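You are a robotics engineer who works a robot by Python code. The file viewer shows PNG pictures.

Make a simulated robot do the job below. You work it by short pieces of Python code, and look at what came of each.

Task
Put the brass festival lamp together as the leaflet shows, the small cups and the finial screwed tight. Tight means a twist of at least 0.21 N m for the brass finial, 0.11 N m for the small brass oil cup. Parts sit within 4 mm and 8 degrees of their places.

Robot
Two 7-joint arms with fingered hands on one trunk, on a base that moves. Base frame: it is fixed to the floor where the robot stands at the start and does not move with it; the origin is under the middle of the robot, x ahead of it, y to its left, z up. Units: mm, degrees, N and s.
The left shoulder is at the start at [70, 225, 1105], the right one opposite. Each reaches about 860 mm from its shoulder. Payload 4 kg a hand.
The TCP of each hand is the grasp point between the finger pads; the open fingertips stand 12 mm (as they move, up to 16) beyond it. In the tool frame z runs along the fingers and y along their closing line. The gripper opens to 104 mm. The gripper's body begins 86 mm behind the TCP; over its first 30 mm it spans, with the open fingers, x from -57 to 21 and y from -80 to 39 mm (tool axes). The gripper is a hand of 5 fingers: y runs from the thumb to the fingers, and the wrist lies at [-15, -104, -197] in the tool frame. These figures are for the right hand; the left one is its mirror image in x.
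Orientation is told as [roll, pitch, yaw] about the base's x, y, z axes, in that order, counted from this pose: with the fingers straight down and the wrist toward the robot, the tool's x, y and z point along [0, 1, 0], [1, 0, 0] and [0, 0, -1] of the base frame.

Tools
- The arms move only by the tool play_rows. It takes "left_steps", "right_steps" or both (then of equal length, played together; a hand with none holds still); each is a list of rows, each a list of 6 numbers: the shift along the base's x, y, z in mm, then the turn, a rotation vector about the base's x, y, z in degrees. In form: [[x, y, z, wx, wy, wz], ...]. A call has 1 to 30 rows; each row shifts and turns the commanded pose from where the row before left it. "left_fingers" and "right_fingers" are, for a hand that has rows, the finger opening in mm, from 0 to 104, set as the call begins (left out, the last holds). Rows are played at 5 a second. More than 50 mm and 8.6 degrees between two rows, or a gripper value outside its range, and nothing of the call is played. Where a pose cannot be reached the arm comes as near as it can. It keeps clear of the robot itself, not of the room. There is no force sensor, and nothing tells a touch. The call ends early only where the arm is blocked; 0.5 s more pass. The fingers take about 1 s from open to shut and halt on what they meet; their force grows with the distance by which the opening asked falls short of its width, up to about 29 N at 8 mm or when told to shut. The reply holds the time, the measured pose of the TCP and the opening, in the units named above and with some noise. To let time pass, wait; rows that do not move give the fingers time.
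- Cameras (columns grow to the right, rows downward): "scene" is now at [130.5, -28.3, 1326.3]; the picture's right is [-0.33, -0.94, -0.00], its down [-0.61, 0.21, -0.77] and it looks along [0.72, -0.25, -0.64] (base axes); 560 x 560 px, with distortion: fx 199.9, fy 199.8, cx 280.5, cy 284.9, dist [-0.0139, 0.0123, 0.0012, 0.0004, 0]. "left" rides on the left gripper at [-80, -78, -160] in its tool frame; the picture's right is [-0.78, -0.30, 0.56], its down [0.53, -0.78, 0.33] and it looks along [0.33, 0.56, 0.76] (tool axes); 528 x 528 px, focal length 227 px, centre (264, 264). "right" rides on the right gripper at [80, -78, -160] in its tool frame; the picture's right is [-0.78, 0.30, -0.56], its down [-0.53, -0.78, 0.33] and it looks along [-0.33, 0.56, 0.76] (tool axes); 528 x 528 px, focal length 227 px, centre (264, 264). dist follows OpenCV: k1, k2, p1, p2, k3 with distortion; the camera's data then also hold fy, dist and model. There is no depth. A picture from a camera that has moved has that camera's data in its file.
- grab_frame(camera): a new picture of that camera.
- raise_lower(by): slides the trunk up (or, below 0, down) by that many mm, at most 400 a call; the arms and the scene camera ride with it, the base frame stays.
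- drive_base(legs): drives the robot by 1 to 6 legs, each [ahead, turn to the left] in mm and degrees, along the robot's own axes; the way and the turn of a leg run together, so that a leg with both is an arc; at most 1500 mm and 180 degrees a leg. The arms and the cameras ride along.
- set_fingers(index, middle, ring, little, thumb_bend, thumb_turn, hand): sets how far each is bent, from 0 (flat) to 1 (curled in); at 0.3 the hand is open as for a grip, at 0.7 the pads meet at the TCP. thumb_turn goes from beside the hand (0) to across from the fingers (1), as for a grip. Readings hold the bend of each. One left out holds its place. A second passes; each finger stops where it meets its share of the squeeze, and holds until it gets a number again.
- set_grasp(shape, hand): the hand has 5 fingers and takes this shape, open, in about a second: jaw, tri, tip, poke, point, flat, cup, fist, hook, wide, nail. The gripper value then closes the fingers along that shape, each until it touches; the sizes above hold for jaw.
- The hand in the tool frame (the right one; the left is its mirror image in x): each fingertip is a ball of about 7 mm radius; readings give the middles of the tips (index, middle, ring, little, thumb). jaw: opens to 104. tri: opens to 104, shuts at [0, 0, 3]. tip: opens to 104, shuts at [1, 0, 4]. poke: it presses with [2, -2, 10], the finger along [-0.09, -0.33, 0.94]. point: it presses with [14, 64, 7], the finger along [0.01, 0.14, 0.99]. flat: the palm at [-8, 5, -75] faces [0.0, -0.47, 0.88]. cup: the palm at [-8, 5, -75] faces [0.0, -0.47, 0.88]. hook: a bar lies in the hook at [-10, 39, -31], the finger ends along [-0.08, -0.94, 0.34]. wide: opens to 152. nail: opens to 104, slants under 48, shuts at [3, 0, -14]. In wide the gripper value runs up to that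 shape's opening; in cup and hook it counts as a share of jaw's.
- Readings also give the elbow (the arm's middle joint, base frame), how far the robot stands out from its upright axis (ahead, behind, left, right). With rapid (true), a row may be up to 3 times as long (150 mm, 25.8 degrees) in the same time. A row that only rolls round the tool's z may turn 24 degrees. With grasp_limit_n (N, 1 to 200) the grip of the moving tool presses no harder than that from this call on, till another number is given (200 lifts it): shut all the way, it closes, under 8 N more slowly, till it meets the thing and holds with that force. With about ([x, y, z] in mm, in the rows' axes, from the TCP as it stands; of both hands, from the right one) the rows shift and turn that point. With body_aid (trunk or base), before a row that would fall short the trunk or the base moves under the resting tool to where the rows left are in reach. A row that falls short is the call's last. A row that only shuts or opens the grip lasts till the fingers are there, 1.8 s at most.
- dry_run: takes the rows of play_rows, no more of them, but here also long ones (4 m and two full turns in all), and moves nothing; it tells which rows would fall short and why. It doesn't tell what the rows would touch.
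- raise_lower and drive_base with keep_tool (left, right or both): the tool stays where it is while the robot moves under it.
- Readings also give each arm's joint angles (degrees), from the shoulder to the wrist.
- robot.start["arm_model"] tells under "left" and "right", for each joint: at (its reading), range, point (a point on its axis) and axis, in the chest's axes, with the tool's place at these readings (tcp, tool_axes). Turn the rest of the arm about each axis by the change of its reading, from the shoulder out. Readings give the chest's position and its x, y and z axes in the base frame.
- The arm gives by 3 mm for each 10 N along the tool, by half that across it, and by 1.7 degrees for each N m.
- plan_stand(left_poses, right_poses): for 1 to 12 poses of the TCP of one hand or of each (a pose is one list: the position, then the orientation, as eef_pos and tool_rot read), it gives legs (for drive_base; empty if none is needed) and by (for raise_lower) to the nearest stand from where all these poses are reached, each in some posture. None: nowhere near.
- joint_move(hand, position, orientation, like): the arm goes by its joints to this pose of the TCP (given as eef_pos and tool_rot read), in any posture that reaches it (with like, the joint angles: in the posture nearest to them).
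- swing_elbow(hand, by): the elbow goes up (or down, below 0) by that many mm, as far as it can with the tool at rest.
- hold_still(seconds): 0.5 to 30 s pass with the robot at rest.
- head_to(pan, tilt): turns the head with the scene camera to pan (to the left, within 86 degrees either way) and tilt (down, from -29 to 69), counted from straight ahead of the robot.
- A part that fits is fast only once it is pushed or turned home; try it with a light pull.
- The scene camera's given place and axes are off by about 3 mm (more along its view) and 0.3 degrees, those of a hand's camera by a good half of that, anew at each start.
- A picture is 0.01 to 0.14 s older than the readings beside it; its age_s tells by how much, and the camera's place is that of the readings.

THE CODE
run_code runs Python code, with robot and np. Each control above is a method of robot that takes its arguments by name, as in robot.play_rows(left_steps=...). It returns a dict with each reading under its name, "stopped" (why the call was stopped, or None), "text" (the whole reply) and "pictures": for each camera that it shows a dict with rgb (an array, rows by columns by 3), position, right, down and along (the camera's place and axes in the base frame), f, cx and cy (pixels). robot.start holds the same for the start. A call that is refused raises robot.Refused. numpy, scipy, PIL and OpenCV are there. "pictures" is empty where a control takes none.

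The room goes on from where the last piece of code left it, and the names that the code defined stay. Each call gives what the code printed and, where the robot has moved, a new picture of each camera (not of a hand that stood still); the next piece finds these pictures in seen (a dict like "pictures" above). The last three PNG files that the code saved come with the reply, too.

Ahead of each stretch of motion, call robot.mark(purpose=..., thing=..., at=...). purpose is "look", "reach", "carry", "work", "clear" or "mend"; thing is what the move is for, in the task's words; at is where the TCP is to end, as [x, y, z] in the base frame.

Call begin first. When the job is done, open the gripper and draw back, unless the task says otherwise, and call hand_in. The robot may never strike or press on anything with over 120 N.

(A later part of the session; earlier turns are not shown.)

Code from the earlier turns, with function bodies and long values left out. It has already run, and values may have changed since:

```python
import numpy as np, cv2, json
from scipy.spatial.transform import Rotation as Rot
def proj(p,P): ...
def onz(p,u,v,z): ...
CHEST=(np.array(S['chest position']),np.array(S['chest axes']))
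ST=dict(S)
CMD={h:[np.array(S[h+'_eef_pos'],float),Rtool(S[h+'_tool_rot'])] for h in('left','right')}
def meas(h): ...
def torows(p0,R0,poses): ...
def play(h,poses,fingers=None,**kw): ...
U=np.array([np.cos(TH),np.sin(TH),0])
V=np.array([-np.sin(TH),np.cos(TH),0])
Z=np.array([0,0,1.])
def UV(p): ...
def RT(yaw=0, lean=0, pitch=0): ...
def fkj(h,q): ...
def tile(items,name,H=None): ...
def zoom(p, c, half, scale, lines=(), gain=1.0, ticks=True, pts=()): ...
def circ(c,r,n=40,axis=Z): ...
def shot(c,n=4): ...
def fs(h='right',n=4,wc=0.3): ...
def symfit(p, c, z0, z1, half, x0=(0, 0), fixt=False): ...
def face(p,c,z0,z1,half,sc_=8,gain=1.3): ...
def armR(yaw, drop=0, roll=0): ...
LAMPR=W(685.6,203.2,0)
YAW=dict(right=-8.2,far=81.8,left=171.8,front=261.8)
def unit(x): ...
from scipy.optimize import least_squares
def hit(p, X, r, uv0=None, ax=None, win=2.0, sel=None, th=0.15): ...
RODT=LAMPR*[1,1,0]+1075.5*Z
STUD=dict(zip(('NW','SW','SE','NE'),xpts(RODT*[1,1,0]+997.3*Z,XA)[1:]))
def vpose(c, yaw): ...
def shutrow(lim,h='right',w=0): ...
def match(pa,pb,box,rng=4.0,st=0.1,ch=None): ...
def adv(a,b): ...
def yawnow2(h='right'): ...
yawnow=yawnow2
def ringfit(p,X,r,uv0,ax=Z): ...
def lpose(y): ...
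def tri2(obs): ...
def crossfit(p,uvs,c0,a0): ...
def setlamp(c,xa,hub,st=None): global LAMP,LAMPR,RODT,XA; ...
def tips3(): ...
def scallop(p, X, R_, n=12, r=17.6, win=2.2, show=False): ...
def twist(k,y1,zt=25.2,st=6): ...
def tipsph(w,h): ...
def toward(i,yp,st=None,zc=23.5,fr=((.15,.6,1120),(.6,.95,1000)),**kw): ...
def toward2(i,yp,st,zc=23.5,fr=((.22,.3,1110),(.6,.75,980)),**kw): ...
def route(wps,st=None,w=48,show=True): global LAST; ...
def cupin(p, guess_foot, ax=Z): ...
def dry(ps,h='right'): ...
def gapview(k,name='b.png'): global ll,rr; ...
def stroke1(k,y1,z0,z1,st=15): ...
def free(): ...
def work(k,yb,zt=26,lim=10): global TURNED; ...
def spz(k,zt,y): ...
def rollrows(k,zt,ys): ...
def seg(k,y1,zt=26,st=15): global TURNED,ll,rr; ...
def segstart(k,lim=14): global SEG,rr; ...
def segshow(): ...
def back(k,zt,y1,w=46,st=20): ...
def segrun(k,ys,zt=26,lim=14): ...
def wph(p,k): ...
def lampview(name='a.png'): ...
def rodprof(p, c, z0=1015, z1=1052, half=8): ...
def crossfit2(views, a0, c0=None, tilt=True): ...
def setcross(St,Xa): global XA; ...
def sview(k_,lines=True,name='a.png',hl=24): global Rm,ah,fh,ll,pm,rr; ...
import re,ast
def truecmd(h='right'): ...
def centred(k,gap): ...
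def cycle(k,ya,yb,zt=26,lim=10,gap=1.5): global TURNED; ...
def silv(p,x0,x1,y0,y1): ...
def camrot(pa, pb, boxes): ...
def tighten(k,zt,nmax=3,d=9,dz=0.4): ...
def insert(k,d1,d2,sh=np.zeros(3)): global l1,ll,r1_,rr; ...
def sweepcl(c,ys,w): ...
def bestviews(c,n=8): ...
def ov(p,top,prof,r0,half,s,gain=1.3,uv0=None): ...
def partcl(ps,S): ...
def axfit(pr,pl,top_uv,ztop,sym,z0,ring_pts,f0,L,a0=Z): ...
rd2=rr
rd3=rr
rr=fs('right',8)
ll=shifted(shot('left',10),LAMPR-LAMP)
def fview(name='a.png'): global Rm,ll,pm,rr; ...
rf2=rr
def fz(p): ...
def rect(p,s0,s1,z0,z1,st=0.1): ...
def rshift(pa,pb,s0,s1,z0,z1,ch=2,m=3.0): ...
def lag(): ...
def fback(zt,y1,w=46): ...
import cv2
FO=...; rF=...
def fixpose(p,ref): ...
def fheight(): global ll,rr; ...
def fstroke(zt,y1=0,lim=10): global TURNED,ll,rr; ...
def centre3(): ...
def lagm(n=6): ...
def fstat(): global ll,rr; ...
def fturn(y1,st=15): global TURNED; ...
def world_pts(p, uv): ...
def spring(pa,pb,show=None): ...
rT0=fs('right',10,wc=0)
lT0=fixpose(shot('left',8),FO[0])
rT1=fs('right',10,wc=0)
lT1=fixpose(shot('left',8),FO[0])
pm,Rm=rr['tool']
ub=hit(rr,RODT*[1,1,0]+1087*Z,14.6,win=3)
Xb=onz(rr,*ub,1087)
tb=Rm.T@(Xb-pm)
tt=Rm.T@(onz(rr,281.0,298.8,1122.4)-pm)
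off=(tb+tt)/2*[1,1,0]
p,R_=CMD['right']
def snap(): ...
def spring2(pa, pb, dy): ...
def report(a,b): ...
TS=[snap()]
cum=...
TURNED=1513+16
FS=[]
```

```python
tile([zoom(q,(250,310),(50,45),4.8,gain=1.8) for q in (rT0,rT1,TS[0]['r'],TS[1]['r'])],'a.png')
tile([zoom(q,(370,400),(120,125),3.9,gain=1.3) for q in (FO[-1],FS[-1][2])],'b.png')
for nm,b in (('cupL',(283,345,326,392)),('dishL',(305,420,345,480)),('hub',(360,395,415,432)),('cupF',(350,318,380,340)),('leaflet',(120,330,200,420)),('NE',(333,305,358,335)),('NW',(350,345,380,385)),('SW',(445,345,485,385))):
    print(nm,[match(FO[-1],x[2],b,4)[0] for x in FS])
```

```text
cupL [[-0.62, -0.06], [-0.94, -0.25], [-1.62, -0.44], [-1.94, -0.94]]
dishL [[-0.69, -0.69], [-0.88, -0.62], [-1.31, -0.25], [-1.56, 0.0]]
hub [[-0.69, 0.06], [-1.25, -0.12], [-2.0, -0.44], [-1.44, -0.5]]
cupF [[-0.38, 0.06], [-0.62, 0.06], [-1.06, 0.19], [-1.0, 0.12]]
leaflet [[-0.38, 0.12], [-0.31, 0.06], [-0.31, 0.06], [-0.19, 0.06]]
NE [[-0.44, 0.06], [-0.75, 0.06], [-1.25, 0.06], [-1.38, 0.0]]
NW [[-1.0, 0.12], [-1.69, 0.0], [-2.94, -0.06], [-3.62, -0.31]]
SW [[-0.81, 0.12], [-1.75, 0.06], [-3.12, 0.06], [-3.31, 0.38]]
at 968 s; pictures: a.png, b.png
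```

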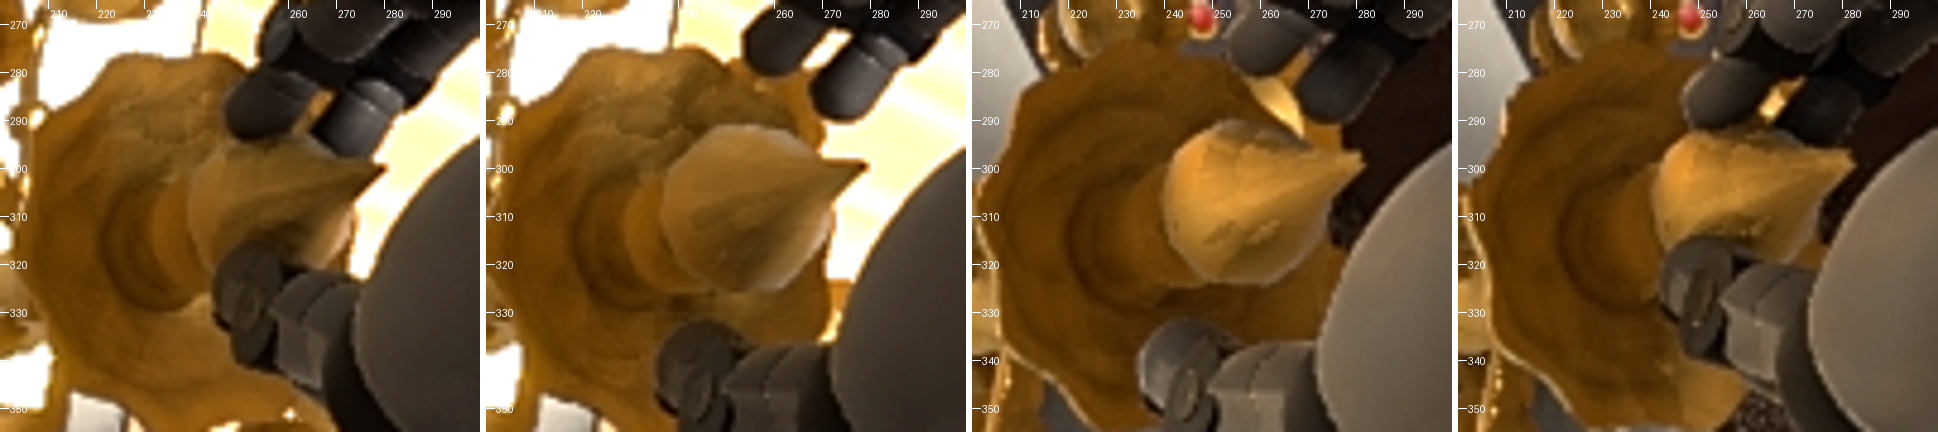

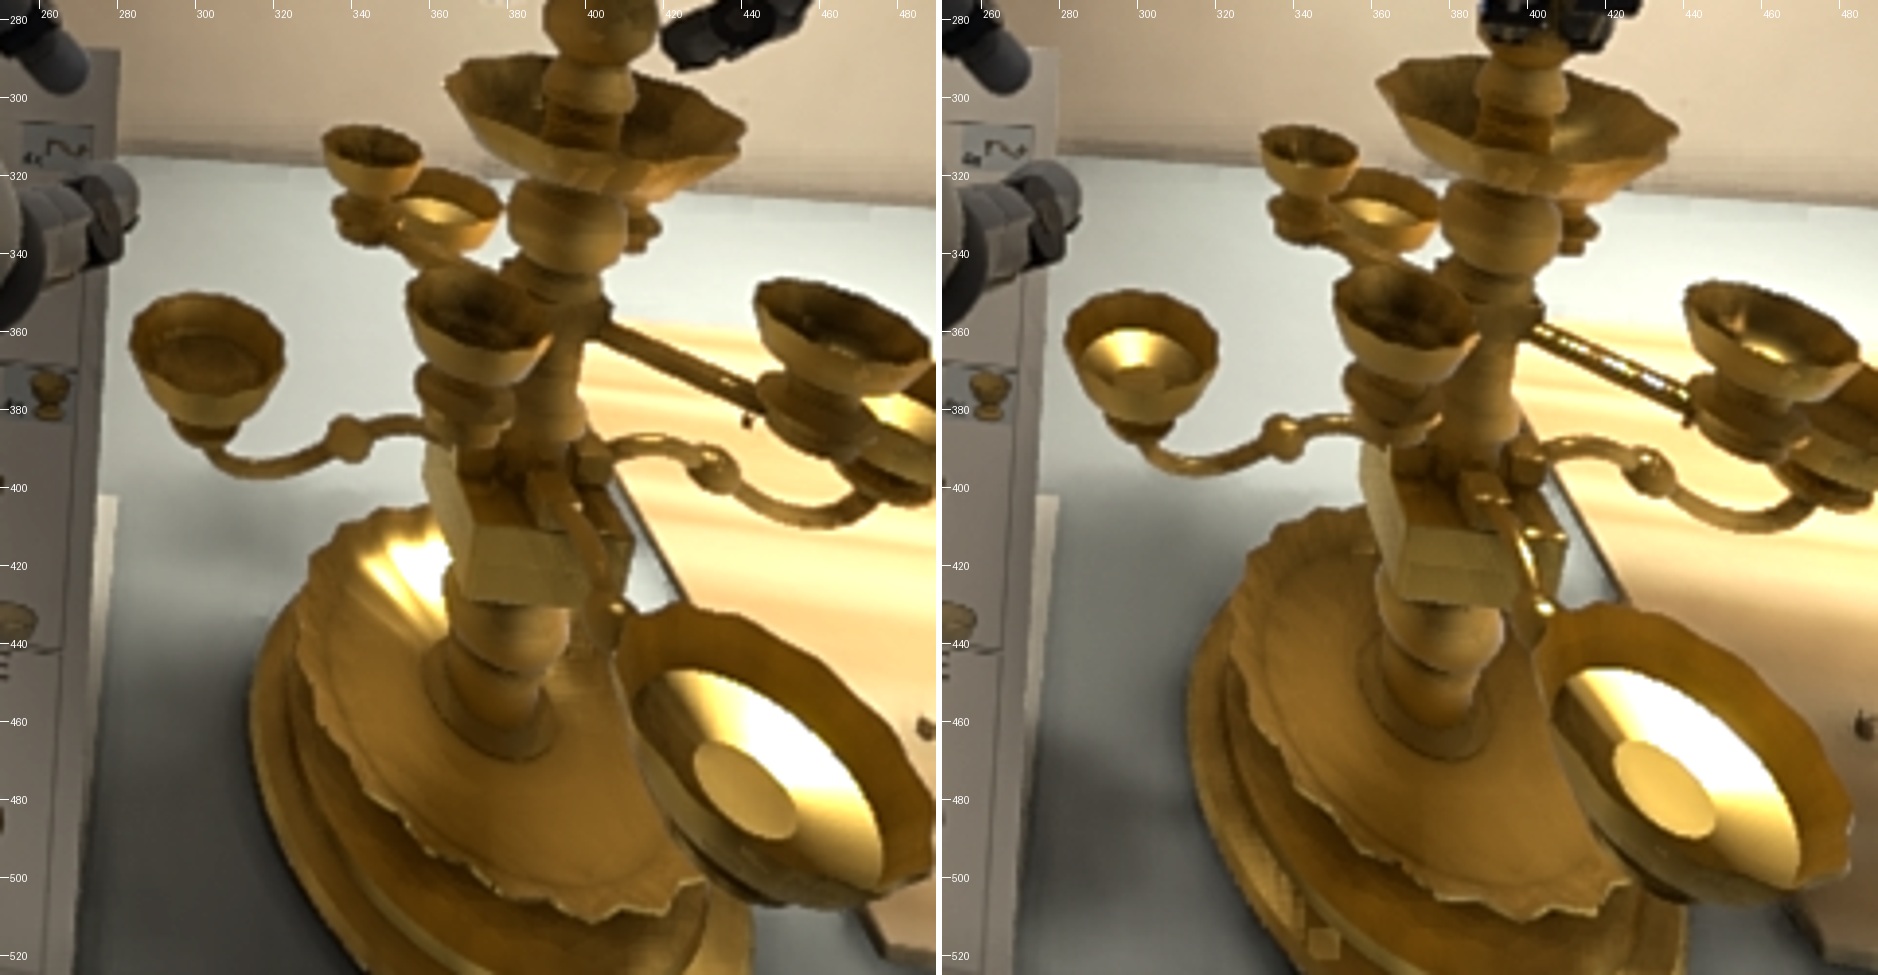

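```python
qa=np.array([97.5,15.0,-106.2,106.9,67.0,-101.2,137.1]);qb=np.array([97.2,14.9,-106.4,106.7,67.1,-101.6,136.8])
Ta,Ra=fkj('right',qa)[:2];Tb,Rb_=fkj('right',qb)[:2];print(UV((Tb-Ta)@CHEST[1]),np.degrees(Rot.from_matrix(Rb_@Ra.T).as_rotvec())@CHEST[1])
for nm,b in (('tip',(268,294,284,306)),('dishrim',(203,272,245,340)),('bigcup',(75,280,135,335)),('bigcup2',(155,400,210,465)),('foot',(118,320,160,385)),('leaflet',(10,200,90,300)),('floor',(250,450,350,520)),('board',(240,235,300,262))):
    print(nm,match(rT0,rT1,b,8))
print(UV(rT0['tool'][0]-RODT),UV(rT1['tool'][0]-RODT))
for x in TS:print(x['y'],x['q'],x['off'],UV(x['r']['tool'][0]-RODT))
for x in FS:print(round(x[0]),UV(x[1]['tool'][0]-RODT), 'finial by camera',UV(onz(x[1],281.5,298.5,1122.4)-RODT)[:2])
```

```text
[ 0.2 -2.5 -2.8] [-0.8  0.2 -0.1]
tip ([-4.31, 8.5], 0.807)
dishrim ([-3.25, -0.75], 0.968)
bigcup ([-7.06, -1.06], 0.956)
bigcup2 ([-4.25, 2.0], 0.963)
foot ([-5.0, -0.25], 0.918)
leaflet ([-8.25, -1.62], 0.754)
floor ([-3.81, -1.19], 0.957)
board ([5.75, -8.5], 0.922)
[ 0.3  1.8 17.9] [ 1.5 -3.2 15.2]
215.0 [90.3, 10.9, -99.8, 63.6, 123.4, -105.7, -128.4] [-0.9 -1.5  1.4] [ 1.2 -0.7 16.1]
215.0 [90.3, 10.9, -99.8, 63.5, 123.3, -105.7, -128.3] [ 1.3 -1.7  2. ] [ 2.8 -1.7 17.4]
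211.0 [90.0, 11.9, -99.2, 64.1, 124.0, -104.4, -125.2] [ 1.3 -2.1  2.1] [ 3.3 -3.1 16.4]
207.0 [89.7, 13.2, -98.5, 64.9, 124.8, -102.6, -121.7] [ 1.3 -2.6  2.1] [ 2.5 -2.5 16.6]
202.99999999999997 [89.5, 14.1, -98.1, 65.5, 125.4, -101.2, -118.6] [ 1.2 -2.9  2.1] [ 2.5 -2.6 16.8]
198.99999999999994 [89.2, 15.4, -97.5, 66.5, 126.0, -99.3, -115.1] [ 1.1 -3.   1.8] [ 2.7 -3.2 17.1]
199 [ 2.3 -2.2 16.4] finial by camera [ 2.6 -1.6]
185 [ 1.7 -2.6 15.9] finial by camera [ 2.5 -2.4]
171 [ 0.8 -1.9 16. ] finial by camera [ 1.4 -1.7]
157 [ 0.6 -2.1 15.9] finial by camera [ 1.4 -2.3]
at 968 s; pictures: none, as the robot has not moved
```

```python
def dryend(rows,**kw):
    t=robot.dry_run(right_steps=rows,**kw)['text'];F_=np.array(ast.literal_eval(t[t.index('[['):t.index(']]')+2]));return t.split('\n')[0][:80],F_
p,R_=CMD['right'];e=np.array([-3.6,1.6,0]);ax=p+R_@e
ps=[(ax-RT(y,0)@e,RT(y,0)) for y in yawnow()-8*np.arange(1,12)]
T_=np.array(ST['right_fingertips'])
t0,F0=dryend([[0]*6]);d0=(F0-(p+T_@R_.T)).mean(0)
t,F_=dryend(torows(p,R_,ps));print(t,UV((F_-(ps[-1][0]+T_@ps[-1][1].T)).mean(0)-d0),UV(ps[-1][0]-p),UV(d0))
```

```text
every row is in reach [-0.4  0.   0. ] [-4.   3.7  0. ] [ 0.5 -1.1 -0.1]
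at 968 s; pictures: scene
```

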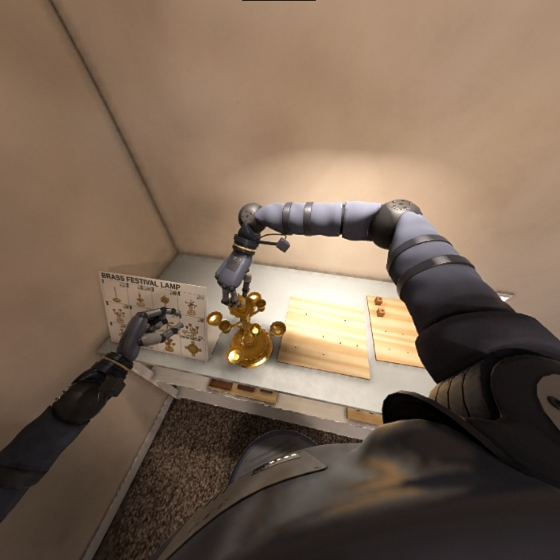

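```python
EF=np.array([-2.3,0.9,0]);p,R_=CMD['right'];AXF=p+R_@EF-1.0*U-1.2*V
def aturn(d,st=8):
    global TURNED;y0=yawnow();n=int(np.ceil(d/st-1e-6))
    ps=[(AXF-RT(y,0)@EF,RT(y,0)) for y in np.linspace(y0,y0-d,n+1)[1:]]
    play('right',ps);TURNED+=d;lg=fstat();ll=FS[-1][2]
    a=rshift(FO[-1],ll,-14,-5,1071,1081);b=rshift(FO[-1],ll,-34,-18,1060,1078);print('     finial',a[:2],'dish',b[:2],'NE',match(FO[-1],ll,(333,305,358,335),4)[0],'SW',match(FO[-1],ll,(445,345,485,385),5)[0]);return lg
robot.mark(purpose='work',thing='brass finial',at=AXF.round().tolist())
for i in range(3):
    l_prev=FS[-1][2];lg=aturn(24)
    m=np.array(match(l_prev,ll,(283,345,326,392))[0])-np.array(match(l_prev,ll,(120,330,200,420))[0])
    if tips3()[2][0]<-2.0 or ST['right_width']<16.5 or lg>0.9 or np.abs(m).max()>1.0:break
tile([zoom(x[1],(258,307),(26,24),7,gain=1.8) for x in FS[-4:]],'a.png')
tile([face(x[2],RODT,1030,1115,42,5.5,gain=1.4) for x in FS[-4:]],'b.png')
```

```text
yaw 133 turned 1595.0 lag (0.6, 0.0, array([-0.7, -2.9,  1.2])) [[9.3, 13.8, 2.6], [-9.4, 20.3, 2.7], [-2.7, -14.4, 1.5]] w 18.7 c [-4.9  3.2 17.7] cupL [-1.1 -1.2] foot [-0.9 -0.4] NW [-3.1 -0.8]
     finial (np.float64(-2.7), np.float64(-0.8)) dish (np.float64(-1.7), np.float64(-0.5)) NE [-1.38, -0.31] SW [-3.88, 0.25]
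at 969 s; pictures: scene, right, a.png, b.png
```

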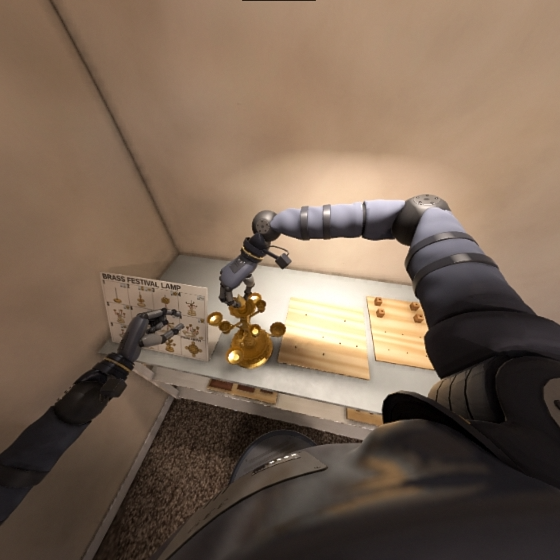

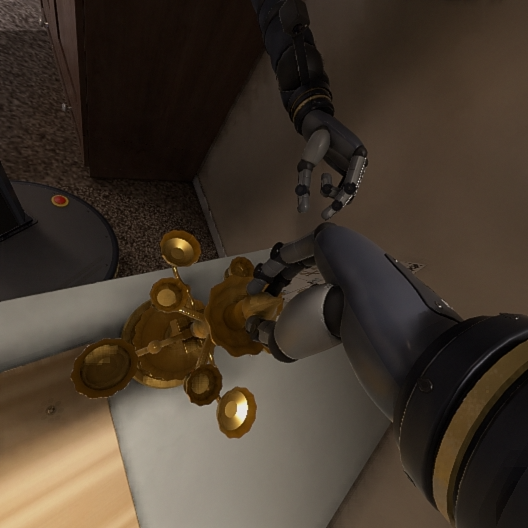

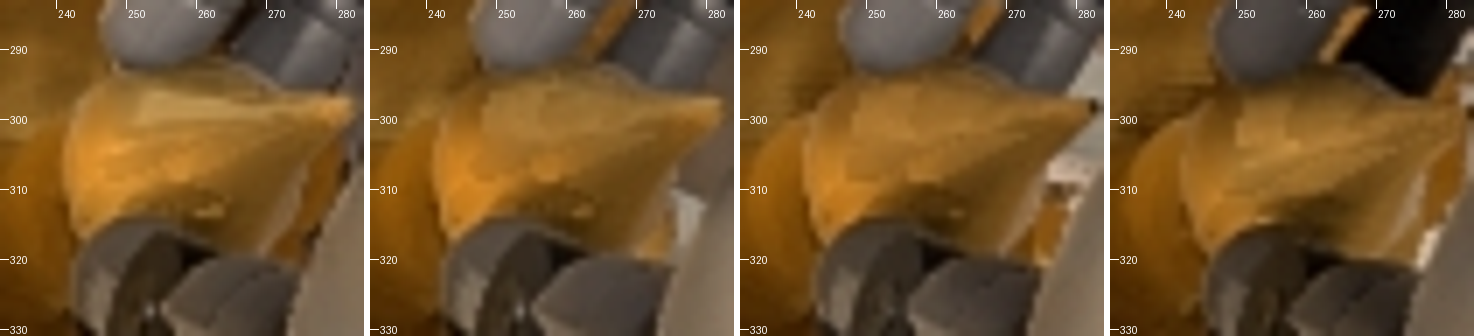

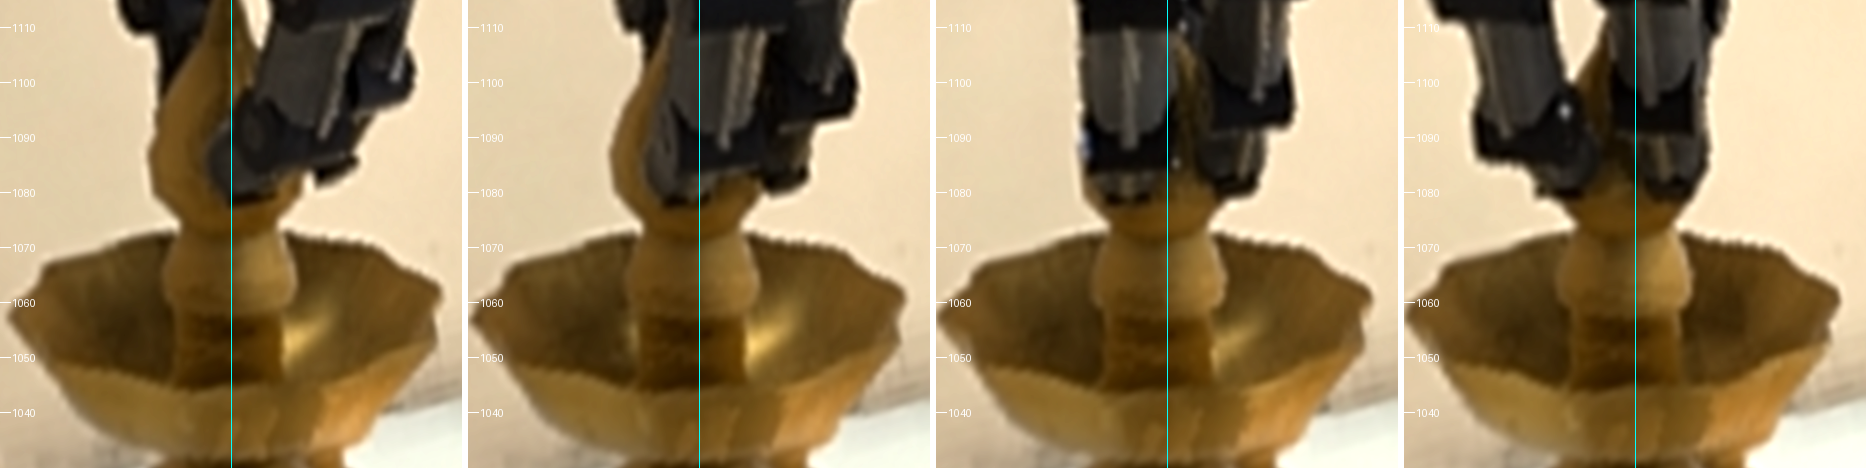

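```python
for i in range(3):
    l_prev=FS[-1][2];lg=aturn(7)
    m=np.array(match(l_prev,ll,(350,345,380,385),5)[0])-np.array(match(l_prev,ll,(120,330,200,420))[0]);print('     step NW',m)
    if tips3()[2][0]<-4.8 or ST['right_width']<16 or lg>1.2 or np.abs(m).max()>1.5 or centre3()[0]<-7.5:break
tile([zoom(x[1],(258,307),(28,26),7,gain=1.8) for x in FS[-4:]],'a.png')
tile([face(x[2],RODT,1030,1115,42,5.5,gain=1.4) for x in FS[-4:]],'b.png')
```

```text
yaw 126 turned 1602.0 lag (0.6, 0.0, array([-1.8, -1.9,  1.8])) [[9.3, 13.8, 2.6], [-9.4, 20.3, 2.7], [-1.5, -15.3, 1.9]] w 18.0 c [-5.1  2.6 18.2] cupL [-1.6 -1.5] foot [-1.4 -0.6] NW [-3.9 -0.9]
     finial (np.float64(-3.0), np.float64(-1.1)) dish (np.float64(-1.9), np.float64(-0.7)) NE [-1.69, -0.25] SW [-4.75, 0.5]
     step NW [-0.8 -0.1]
yaw 119 turned 1609.0 lag (0.9, 0.0, array([-1.7, -3.5,  2.9])) [[8.0, 13.9, 3.8], [-9.4, 19.4, 3.6], [-1.5, -15.3, 1.9]] w 18.5 c [-5.3  2.1 17.8] cupL [-1.4 -1.9] foot [-1.2 -0.6] NW [-4.1 -1. ]
     finial (np.float64(-3.0), np.float64(-1.0)) dish (np.float64(-1.7), np.float64(-0.5)) NE [-1.38, -0.38] SW [-4.62, 0.5]
     step NW [-0.1 -0.2]
yaw 112 turned 1616.0 lag (0.9, 0.0, array([-3.2, -1.9,  1.9])) [[8.0, 13.9, 3.8], [-9.7, 19.0, 2.5], [-1.5, -15.3, 1.9]] w 18.4 c [-5.   2.  17.6] cupL [-1.6 -2.1] foot [-1.6 -1.1] NW [-4.4 -1.3]
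     finial (np.float64(-3.0), np.float64(-0.9)) dish (np.float64(-1.6), np.float64(-0.3)) NE [-1.31, -0.56] SW [-4.94, 0.38]
     step NW [-0.4 -0.2]
at 971 s; pictures: scene, right, a.png, b.png
```

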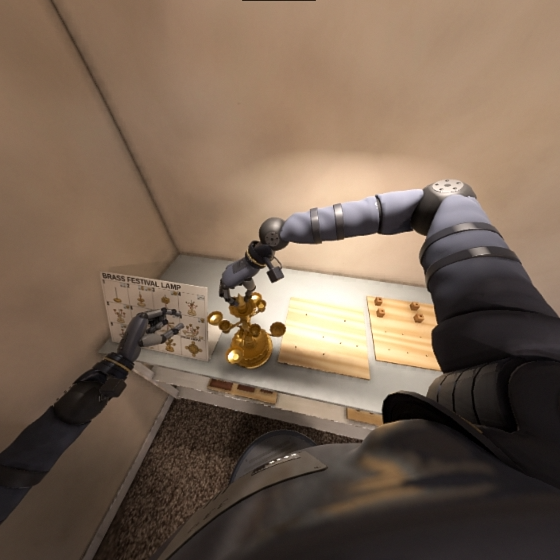

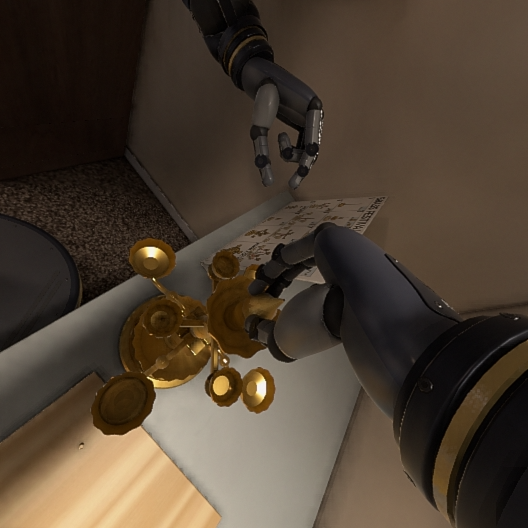

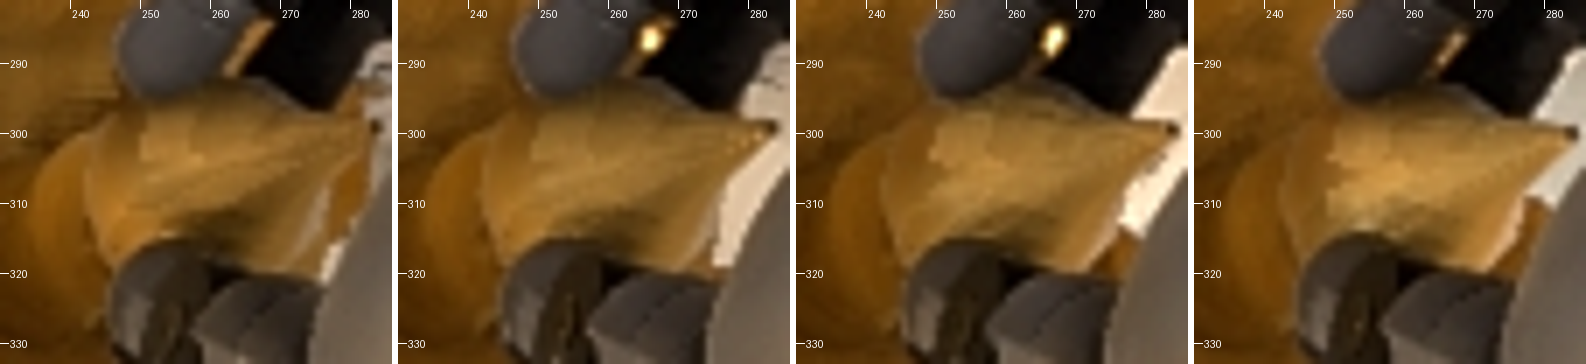

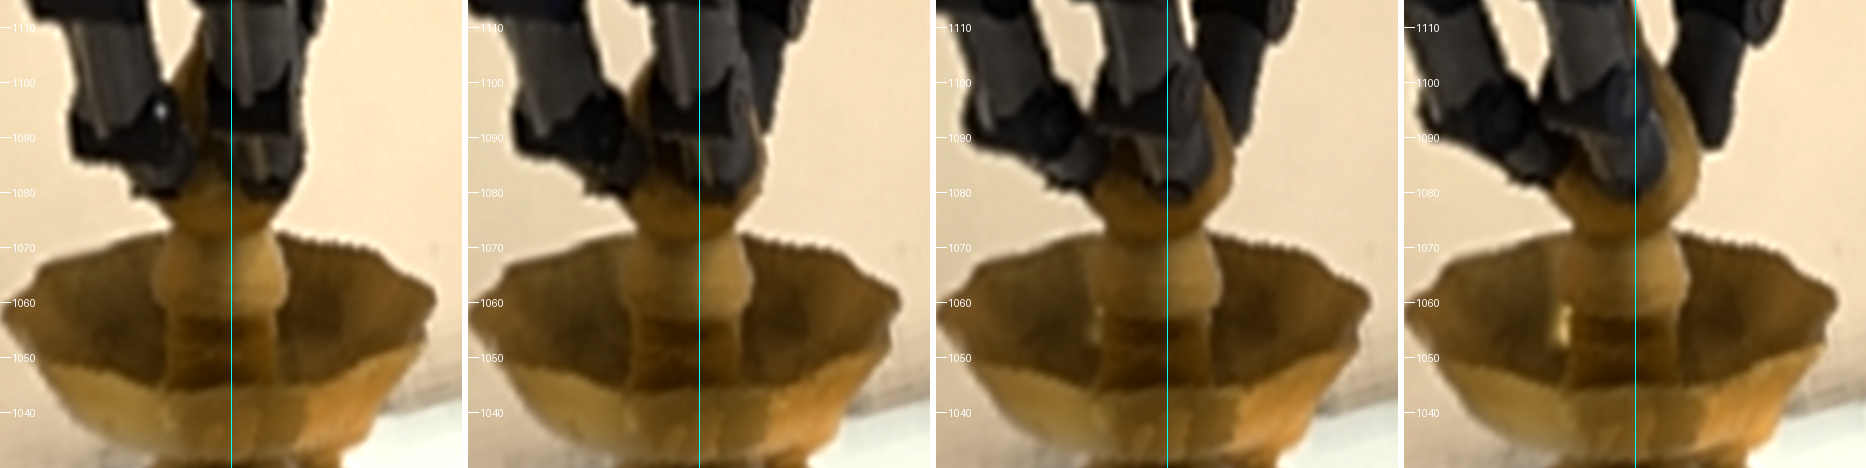

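```python
a_h=unit(np.array([0,0.47,0.88]))
def dev(p,y):
    Rc=RT(y,0);return Rc.T@np.degrees(Rot.from_matrix(p['tool'][1]@Rc.T).as_rotvec())
print('open 215',dev(TS[0]['r'],215).round(2),round(dev(TS[0]['r'],215)@a_h,2))
for x in TS[1:]:d_=dev(x['r'],x['y']);print(round(x['y']),d_.round(2),round(d_@a_h,2))
for x in FS:d_=dev(x[1],x[0]);print(round(x[0]),d_.round(2),round(d_@a_h,2))
print('prev end',dev(rT0,-13).round(2),round(dev(rT0,-13)@a_h,2),'open',dev(rT1,-13).round(2),round(dev(rT1,-13)@a_h,2))
print('hover 150',dev(rf2,150).round(2),'dish 100',dev(rd2,100).round(2),dev(rd3,100).round(2),'225 open',dev(rF,225).round(2))
print('cup SW');
for x in SEG:d_=dev(x[1],x[0]);print(round(x[0]),d_.round(2),round(d_@a_h,2))
```

```text
open 215 [-0.4 -0.  -0.3] -0.27
215 [-0.4  0.1 -0.2] -0.08
211 [-0.3  0.1 -0.6] -0.43
207 [-0.3 -0.1 -0.2] -0.23
203 [-0.4  0.1 -0.6] -0.5
199 [-0.5  0.  -0.4] -0.34
199 [-0.4  0.  -0.3] -0.29
185 [-0.4  0.1 -0.4] -0.34
171 [-0.4  0.2 -0.4] -0.25
157 [-0.4  0.1 -0.5] -0.37
133 [-0.2  0.1 -0.5] -0.43
126 [-0.2 -0.1 -0.5] -0.5
119 [-0.3  0.2 -0.8] -0.63
112 [-0.3 -0.2 -0.7] -0.72
prev end [-0.3  0.7 -0.4] -0.04 open [-0.3 -0.1 -0.3] -0.28
hover 150 [-0.2  0.  -0.1] dish 100 [-0.3  0.1 -0.3] [-0.4  0.  -0.3] 225 open [-0.3 -0.2 -0.1]
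cup SW
195 [-0.3 -0.2  0.1] -0.01
150 [-0.5 -0.2 -0.1] -0.19
141 [-0.4 -0.1 -0.3] -0.26
132 [-0.6 -0.  -0.4] -0.32
123 [-0.4 -0.  -0.5] -0.47
114 [-0.5  0.1 -0.6] -0.5
at 971 s; pictures: none, as the robot has not moved
```

```python
for i in range(2):
    l_prev=FS[-1][2];lg=aturn(7);d_=dev(FS[-1][1],FS[-1][0])
    m=np.array(match(l_prev,ll,(350,345,380,385),5)[0])-np.array(match(l_prev,ll,(120,330,200,420))[0]);print('     step NW',m,'dev',d_.round(2),round(d_@a_h,2))
    if tips3()[2][0]<-4.8 or ST['right_width']<16 or lg>1.3 or np.abs(m).max()>1.8 or centre3()[0]<-7.5:break
tile([zoom(x[1],(258,307),(28,26),7,gain=1.8) for x in FS[-4:]],'a.png')
tile([face(x[2],RODT,1030,1115,42,5.5,gain=1.4) for x in FS[-4:]],'b.png')
```

```text
yaw 105 turned 1623.0 lag (0.9, 0.0, array([-3.1, -1.7,  2.1])) [[8.0, 13.9, 3.8], [-9.7, 19.0, 2.5], [-1.2, -14.4, 2.3]] w 18.5 c [-4.9  2.4 17.2] cupL [-1.7 -3.1] foot [-1.6 -1.3] NW [-4.8 -1.8]
     finial (np.float64(-3.0), np.float64(-0.9)) dish (np.float64(-1.3), np.float64(-0.1)) NE [-1.0, -0.81] SW [-5.19, 0.75]
     step NW [-0.9 -0.6] dev [-0.5  0.1 -0.7] -0.6
yaw 98 turned 1630.0 lag (0.8, 0.0, array([-2.8, -1.2,  2.1])) [[8.0, 13.9, 3.8], [-9.7, 19.0, 2.5], [0.2, -15.3, 1.9]] w 18.5 c [-5.1  1.8 17.9] cupL [-1.4 -4.4] foot [-2.3 -2. ] NW [-4.8 -2.1]
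     finial (np.float64(-3.0), np.float64(-1.0)) dish (np.float64(-0.6), np.float64(0.3)) NE [0.06, -1.75] SW [-5.5, 2.25]
     step NW [-3.3 -1.9] dev [-0.4 -0.2 -0.7] -0.67
at 973 s; pictures: scene, right, a.png, b.png
```

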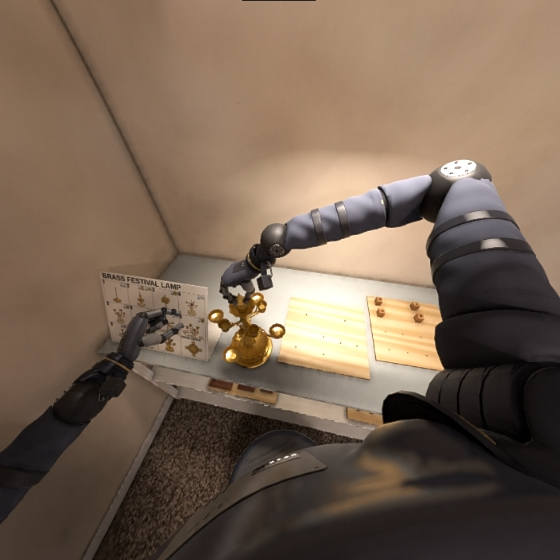

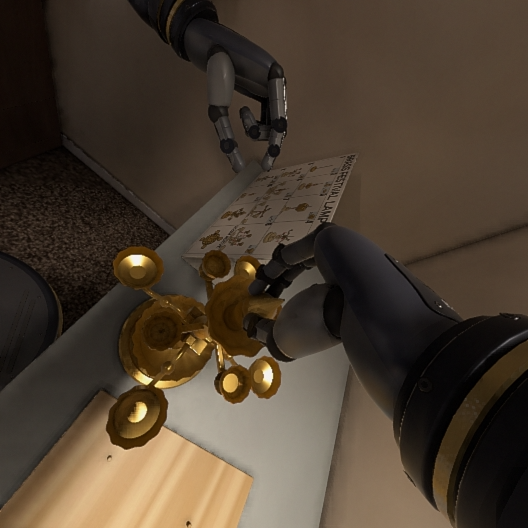

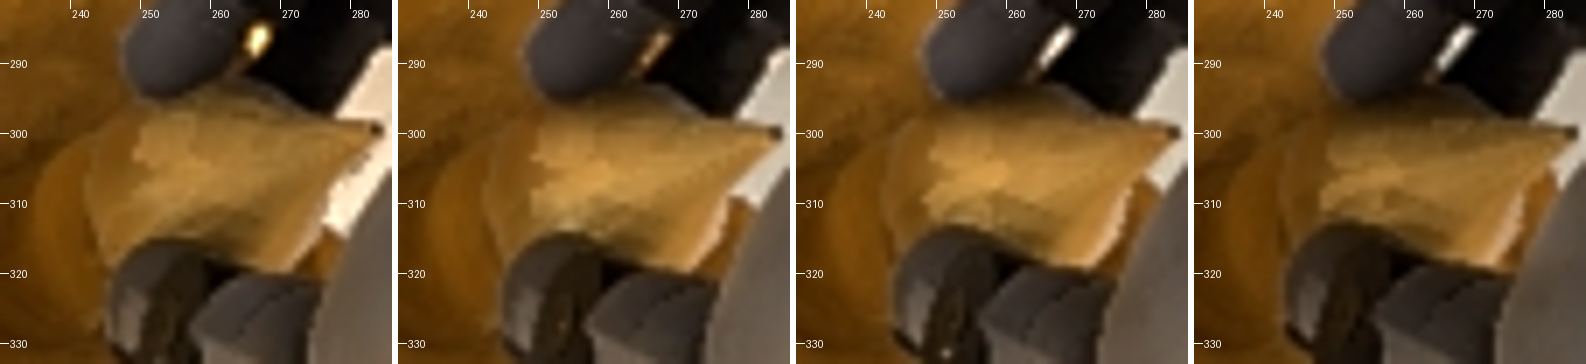

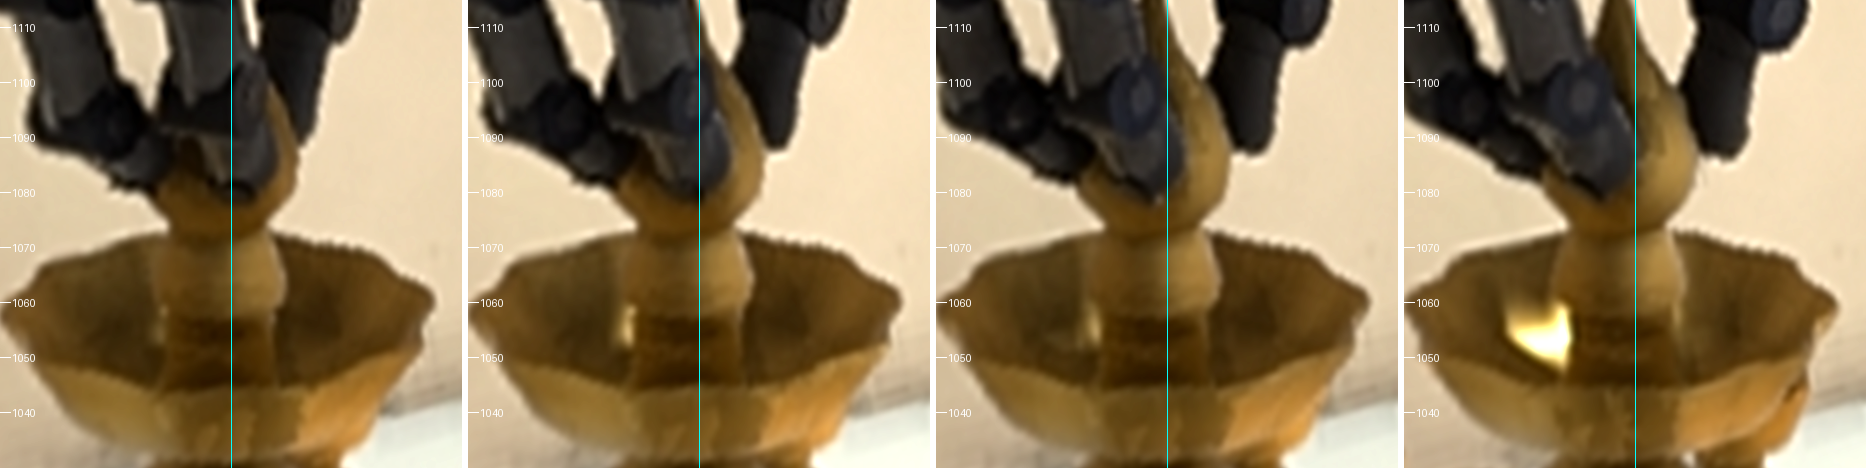

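```python
def springback(w=46):
    global rT0,rT1,lT0,lT1
    rT0=fs('right',10,wc=0);lT0=fixpose(shot('left',8),FO[0]);qa=np.array(ST['right_joint angles']);y=yawnow()
    play('right',[tuple(CMD['right'])],w)
    rT1=fs('right',10,wc=0);lT1=fixpose(shot('left',8),FO[0]);qb=np.array(ST['right_joint angles'])
    x,n,s=spring2(rT0,rT1,0);Rc=CMD['right'][1];d1=-Rc.T@x[:3];d2=dev(rT0,y)-dev(rT1,y)
    Ra=fkj('right',qa)[1];Rb_=fkj('right',qb)[1];d3=-Rc.T@(np.degrees(Rot.from_matrix(Rb_@Ra.T).as_rotvec())@CHEST[1])
    for nm,d_ in (('picture',d1),('reading',d2),('joints',d3)):print(nm,[round(float(v),2) for v in d_],'twist N m: about z',round(-d_[2]/1.7,2),'about hand axis',round(-(d_@a_h)/0.88/1.7,2))
    print('shift (tool)',(-Rc.T@x[3:]).round(1),n,s,(qb-qa).round(1),'leaflet',match(lT0,lT1,(120,330,200,420)),'cupL',match(lT0,lT1,(283,345,326,392)),'NW',match(lT0,lT1,(345,342,378,383)))
robot.mark(purpose='work',thing='brass finial',at=CMD['right'][0].round().tolist())
springback()
```

```text
picture [-0.17, 0.06, -0.39] twist N m: about z 0.23 about hand axis 0.21
reading [-0.18, 0.12, -0.42] twist N m: about z 0.25 about hand axis 0.21
joints [-0.17, 0.03, -0.52] twist N m: about z 0.3 about hand axis 0.3
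shift (tool) [ 3.2  1.  -3. ] 329 0.060451592237257046 [ 0.   0.  -0.3  0.  -0.7  0.1  0.9] leaflet ([-0.06, 0.19], 0.997) cupL ([0.38, -0.38], 0.991) NW ([0.12, -0.12], 0.985)
at 974 s; pictures: scene, right
```

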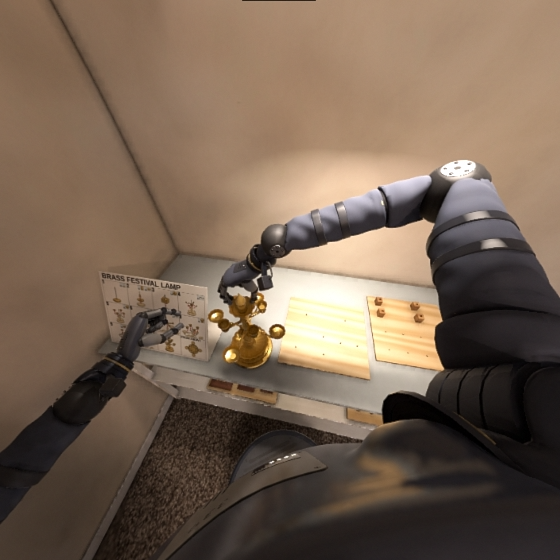

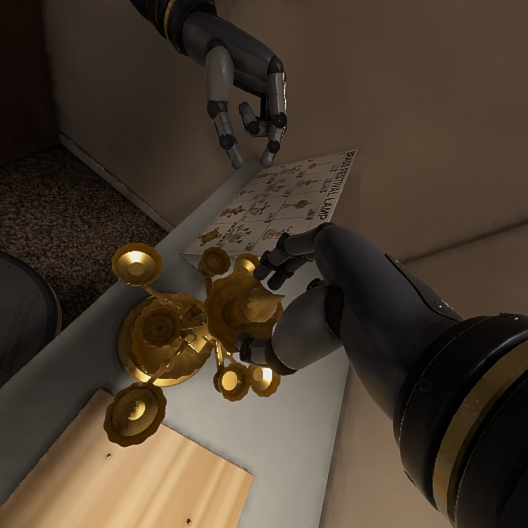

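```python
rr=rT1;pm,Rm=rr['tool'];print(UV(pm-RODT),UV(CMD['right'][0]-RODT),UV(truecmd().mean(0)))
ub=hit(rr,RODT*[1,1,0]+1087*Z,14.6,uv0=(254,306),win=3);Xb=onz(rr,*ub,1087);print(ub,'bulb',Rm.T@(Xb-pm),UV(Xb-RODT))
tile([zoom(rr,(255,308),(40,34),11,gain=1.8,lines=[circ(Xb,14.6,40)]),face(lT1,RODT,1050,1125,36,10,gain=1.4)],'a.png')
```

```text
[ 0.1 -1.6 15. ] [-1.5  0.3 14.7] [ 0. -1. -0.]
[257.4 305.4] bulb [-0.   1.2  3.5] [-0.1 -0.4 11.5]
at 974 s; pictures: scene, a.png
```

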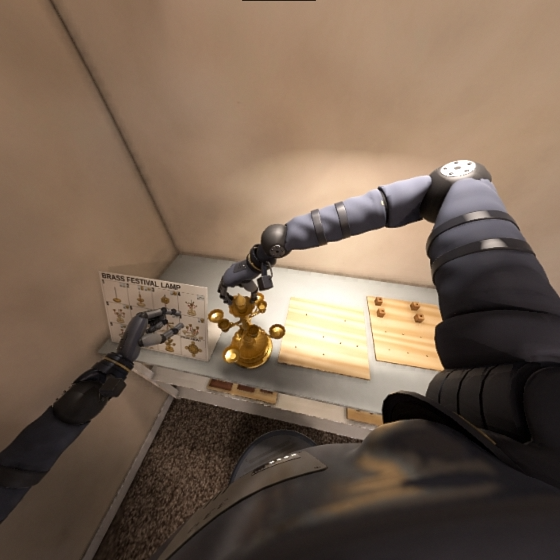

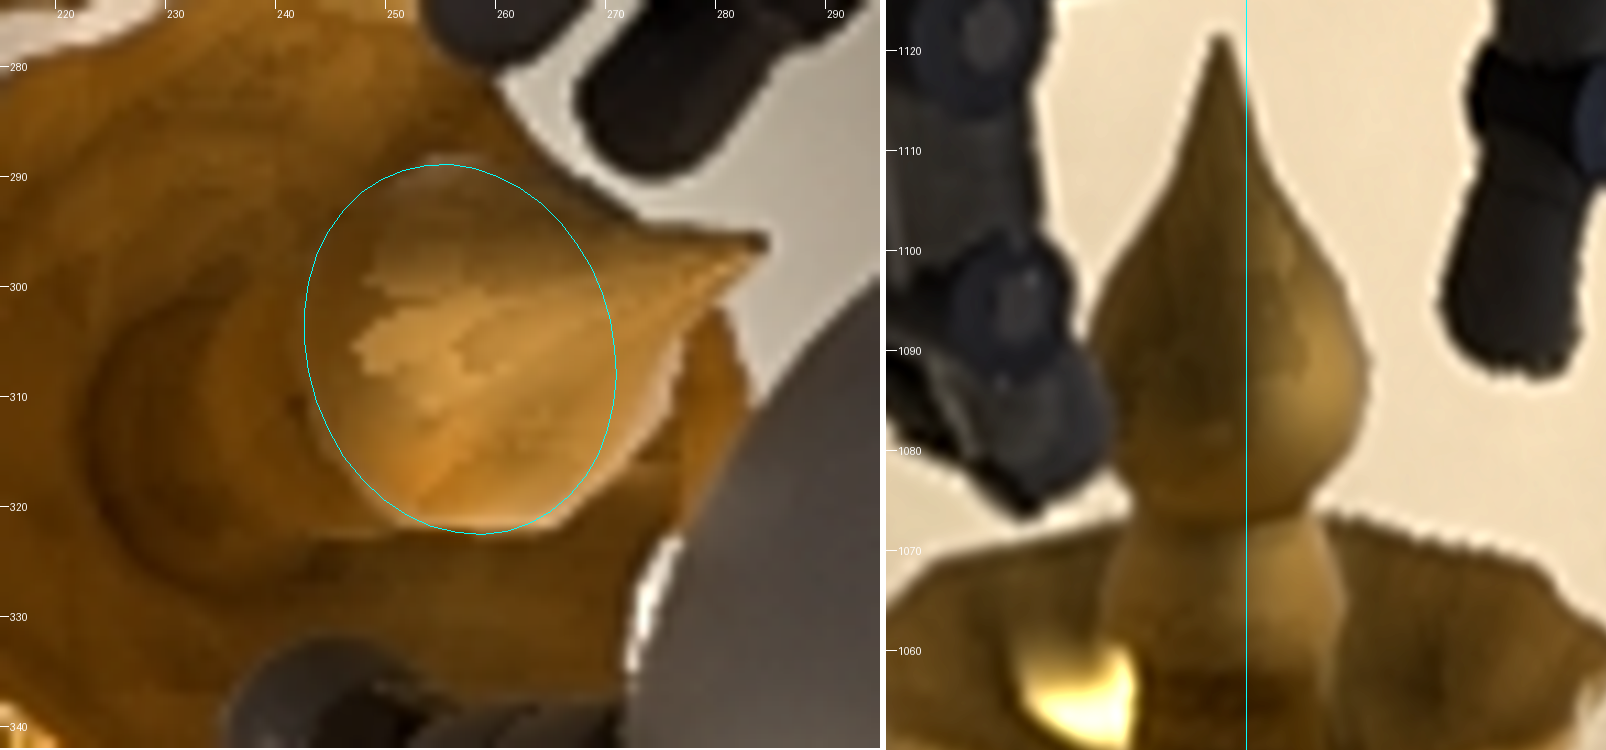

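```python
p,R_=CMD['right'];p=p+0.8*R_[:,1]+0.5*Z
robot.mark(purpose='work',thing='brass finial',at=(p-4*Z).round().tolist())
play('right',[(p,R_)]*4,0,grasp_limit_n=30)
FS=[];d_open=dev(rT1,98);print('open dev',d_open.round(2))
def rep():
    fstat();d_=dev(FS[-1][1],FS[-1][0])-d_open;l=FS[-1][2]
    m=np.array(match(lT1,l,(345,342,378,383),5)[0]);m2=np.array(match(lT1,l,(333,305,358,335),5)[0])
    print('     dev',[round(float(v),2) for v in d_],'twist z',round(-d_[2]/1.7,2),'axis',round(-(d_@a_h)/0.88/1.7,2),'NW',m,'NE',m2,'tcp',UV(FS[-1][1]['tool'][0]-RODT));return m,-d_[2]/1.7
rep()
y0=yawnow();play('right',[vpose(p-2*Z,y0-2),vpose(p-4*Z,y0-6)]);TURNED+=6;m,tq=rep()
for i in range(2):
    if tips3()[2][0]<-4.8 or ST['right_width']<16 or centre3()[0]<-7.5 or abs(m[0])>2.5:break
    play('right',[vpose(p-(4.5+0.5*i)*Z,yawnow()-7)]);TURNED+=7;m,tq=rep()
tile([zoom(x[1],(258,307),(28,26),7,gain=1.8) for x in FS[-4:]],'a.png')
tile([face(x[2],RODT,1030,1115,42,5.5,gain=1.4) for x in FS[-4:]],'b.png')
```

```text
open dev [-0.3 -0.3 -0.4]
yaw 98 turned 1630.0 lag (0.5, 0.0, array([ 1. , -0.8, -0.2])) [[9.1, 18.0, 3.7], [-8.8, 19.9, 2.7], [0.2, -15.9, 1.8]] w 23.3 c [-1.6  2.7 18.7] cupL [-1.1 -4.6] foot [-1.8 -1.6] NW [-4.6 -2.5]
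     dev [0.03, 0.09, -0.06] twist z 0.04 axis 0.01 NW [-0.4 -0.1] NE [-0.3  0. ] tcp [-1.1  0.2 15.7]
yaw 92 turned 1636.0 lag (0.6, 0.0, array([-1.5, -1.1,  3.7])) [[10.0, 14.8, 3.1], [-10.0, 20.5, 2.8], [-1.3, -16.3, 1.4]] w 19.6 c [-4.3  2.4 19. ] cupL [-1.4 -4.5] foot [-2.4 -2.2] NW [-4.5 -2.5]
     dev [0.02, 0.1, -0.1] twist z 0.06 axis 0.03 NW [-1.5 -0.4] NE [-0.8 -0.1] tcp [-2.3  0.1 13.9]
yaw 85 turned 1643.0 lag (0.6, 0.0, array([-2. , -0.7,  4.3])) [[9.3, 12.9, 2.8], [-8.9, 20.0, 3.6], [-3.5, -16.0, 2.5]] w 19.3 c [-5.4  2.1 18.2] cupL [-1.3 -4.8] foot [-2.2 -1.9] NW [-4.7 -2.3]
     dev [-0.22, 0.4, -0.17] twist z 0.1 axis -0.02 NW [-1.2  0.1] NE [-0.4  0.3] tcp [-2.5  0.3 14.2]
yaw 78 turned 1650.0 lag (0.9, 0.0, array([-2.4,  0.2,  4.6])) [[7.7, 14.3, 3.3], [-8.2, 19.1, 3.3], [-5.0, -15.6, 2.4]] w 19.0 c [-4.7  1.9 17.5] cupL [-1.3 -4.3] foot [-2.5 -2.1] NW [-4.7 -2.4]
     dev [-0.53, 0.18, -0.38] twist z 0.22 axis 0.17 NW [-1.9 -0.8] NE [-0.6 -0.2] tcp [-3.1  0.6 14.1]
at 980 s; pictures: scene, right, a.png, b.png
```

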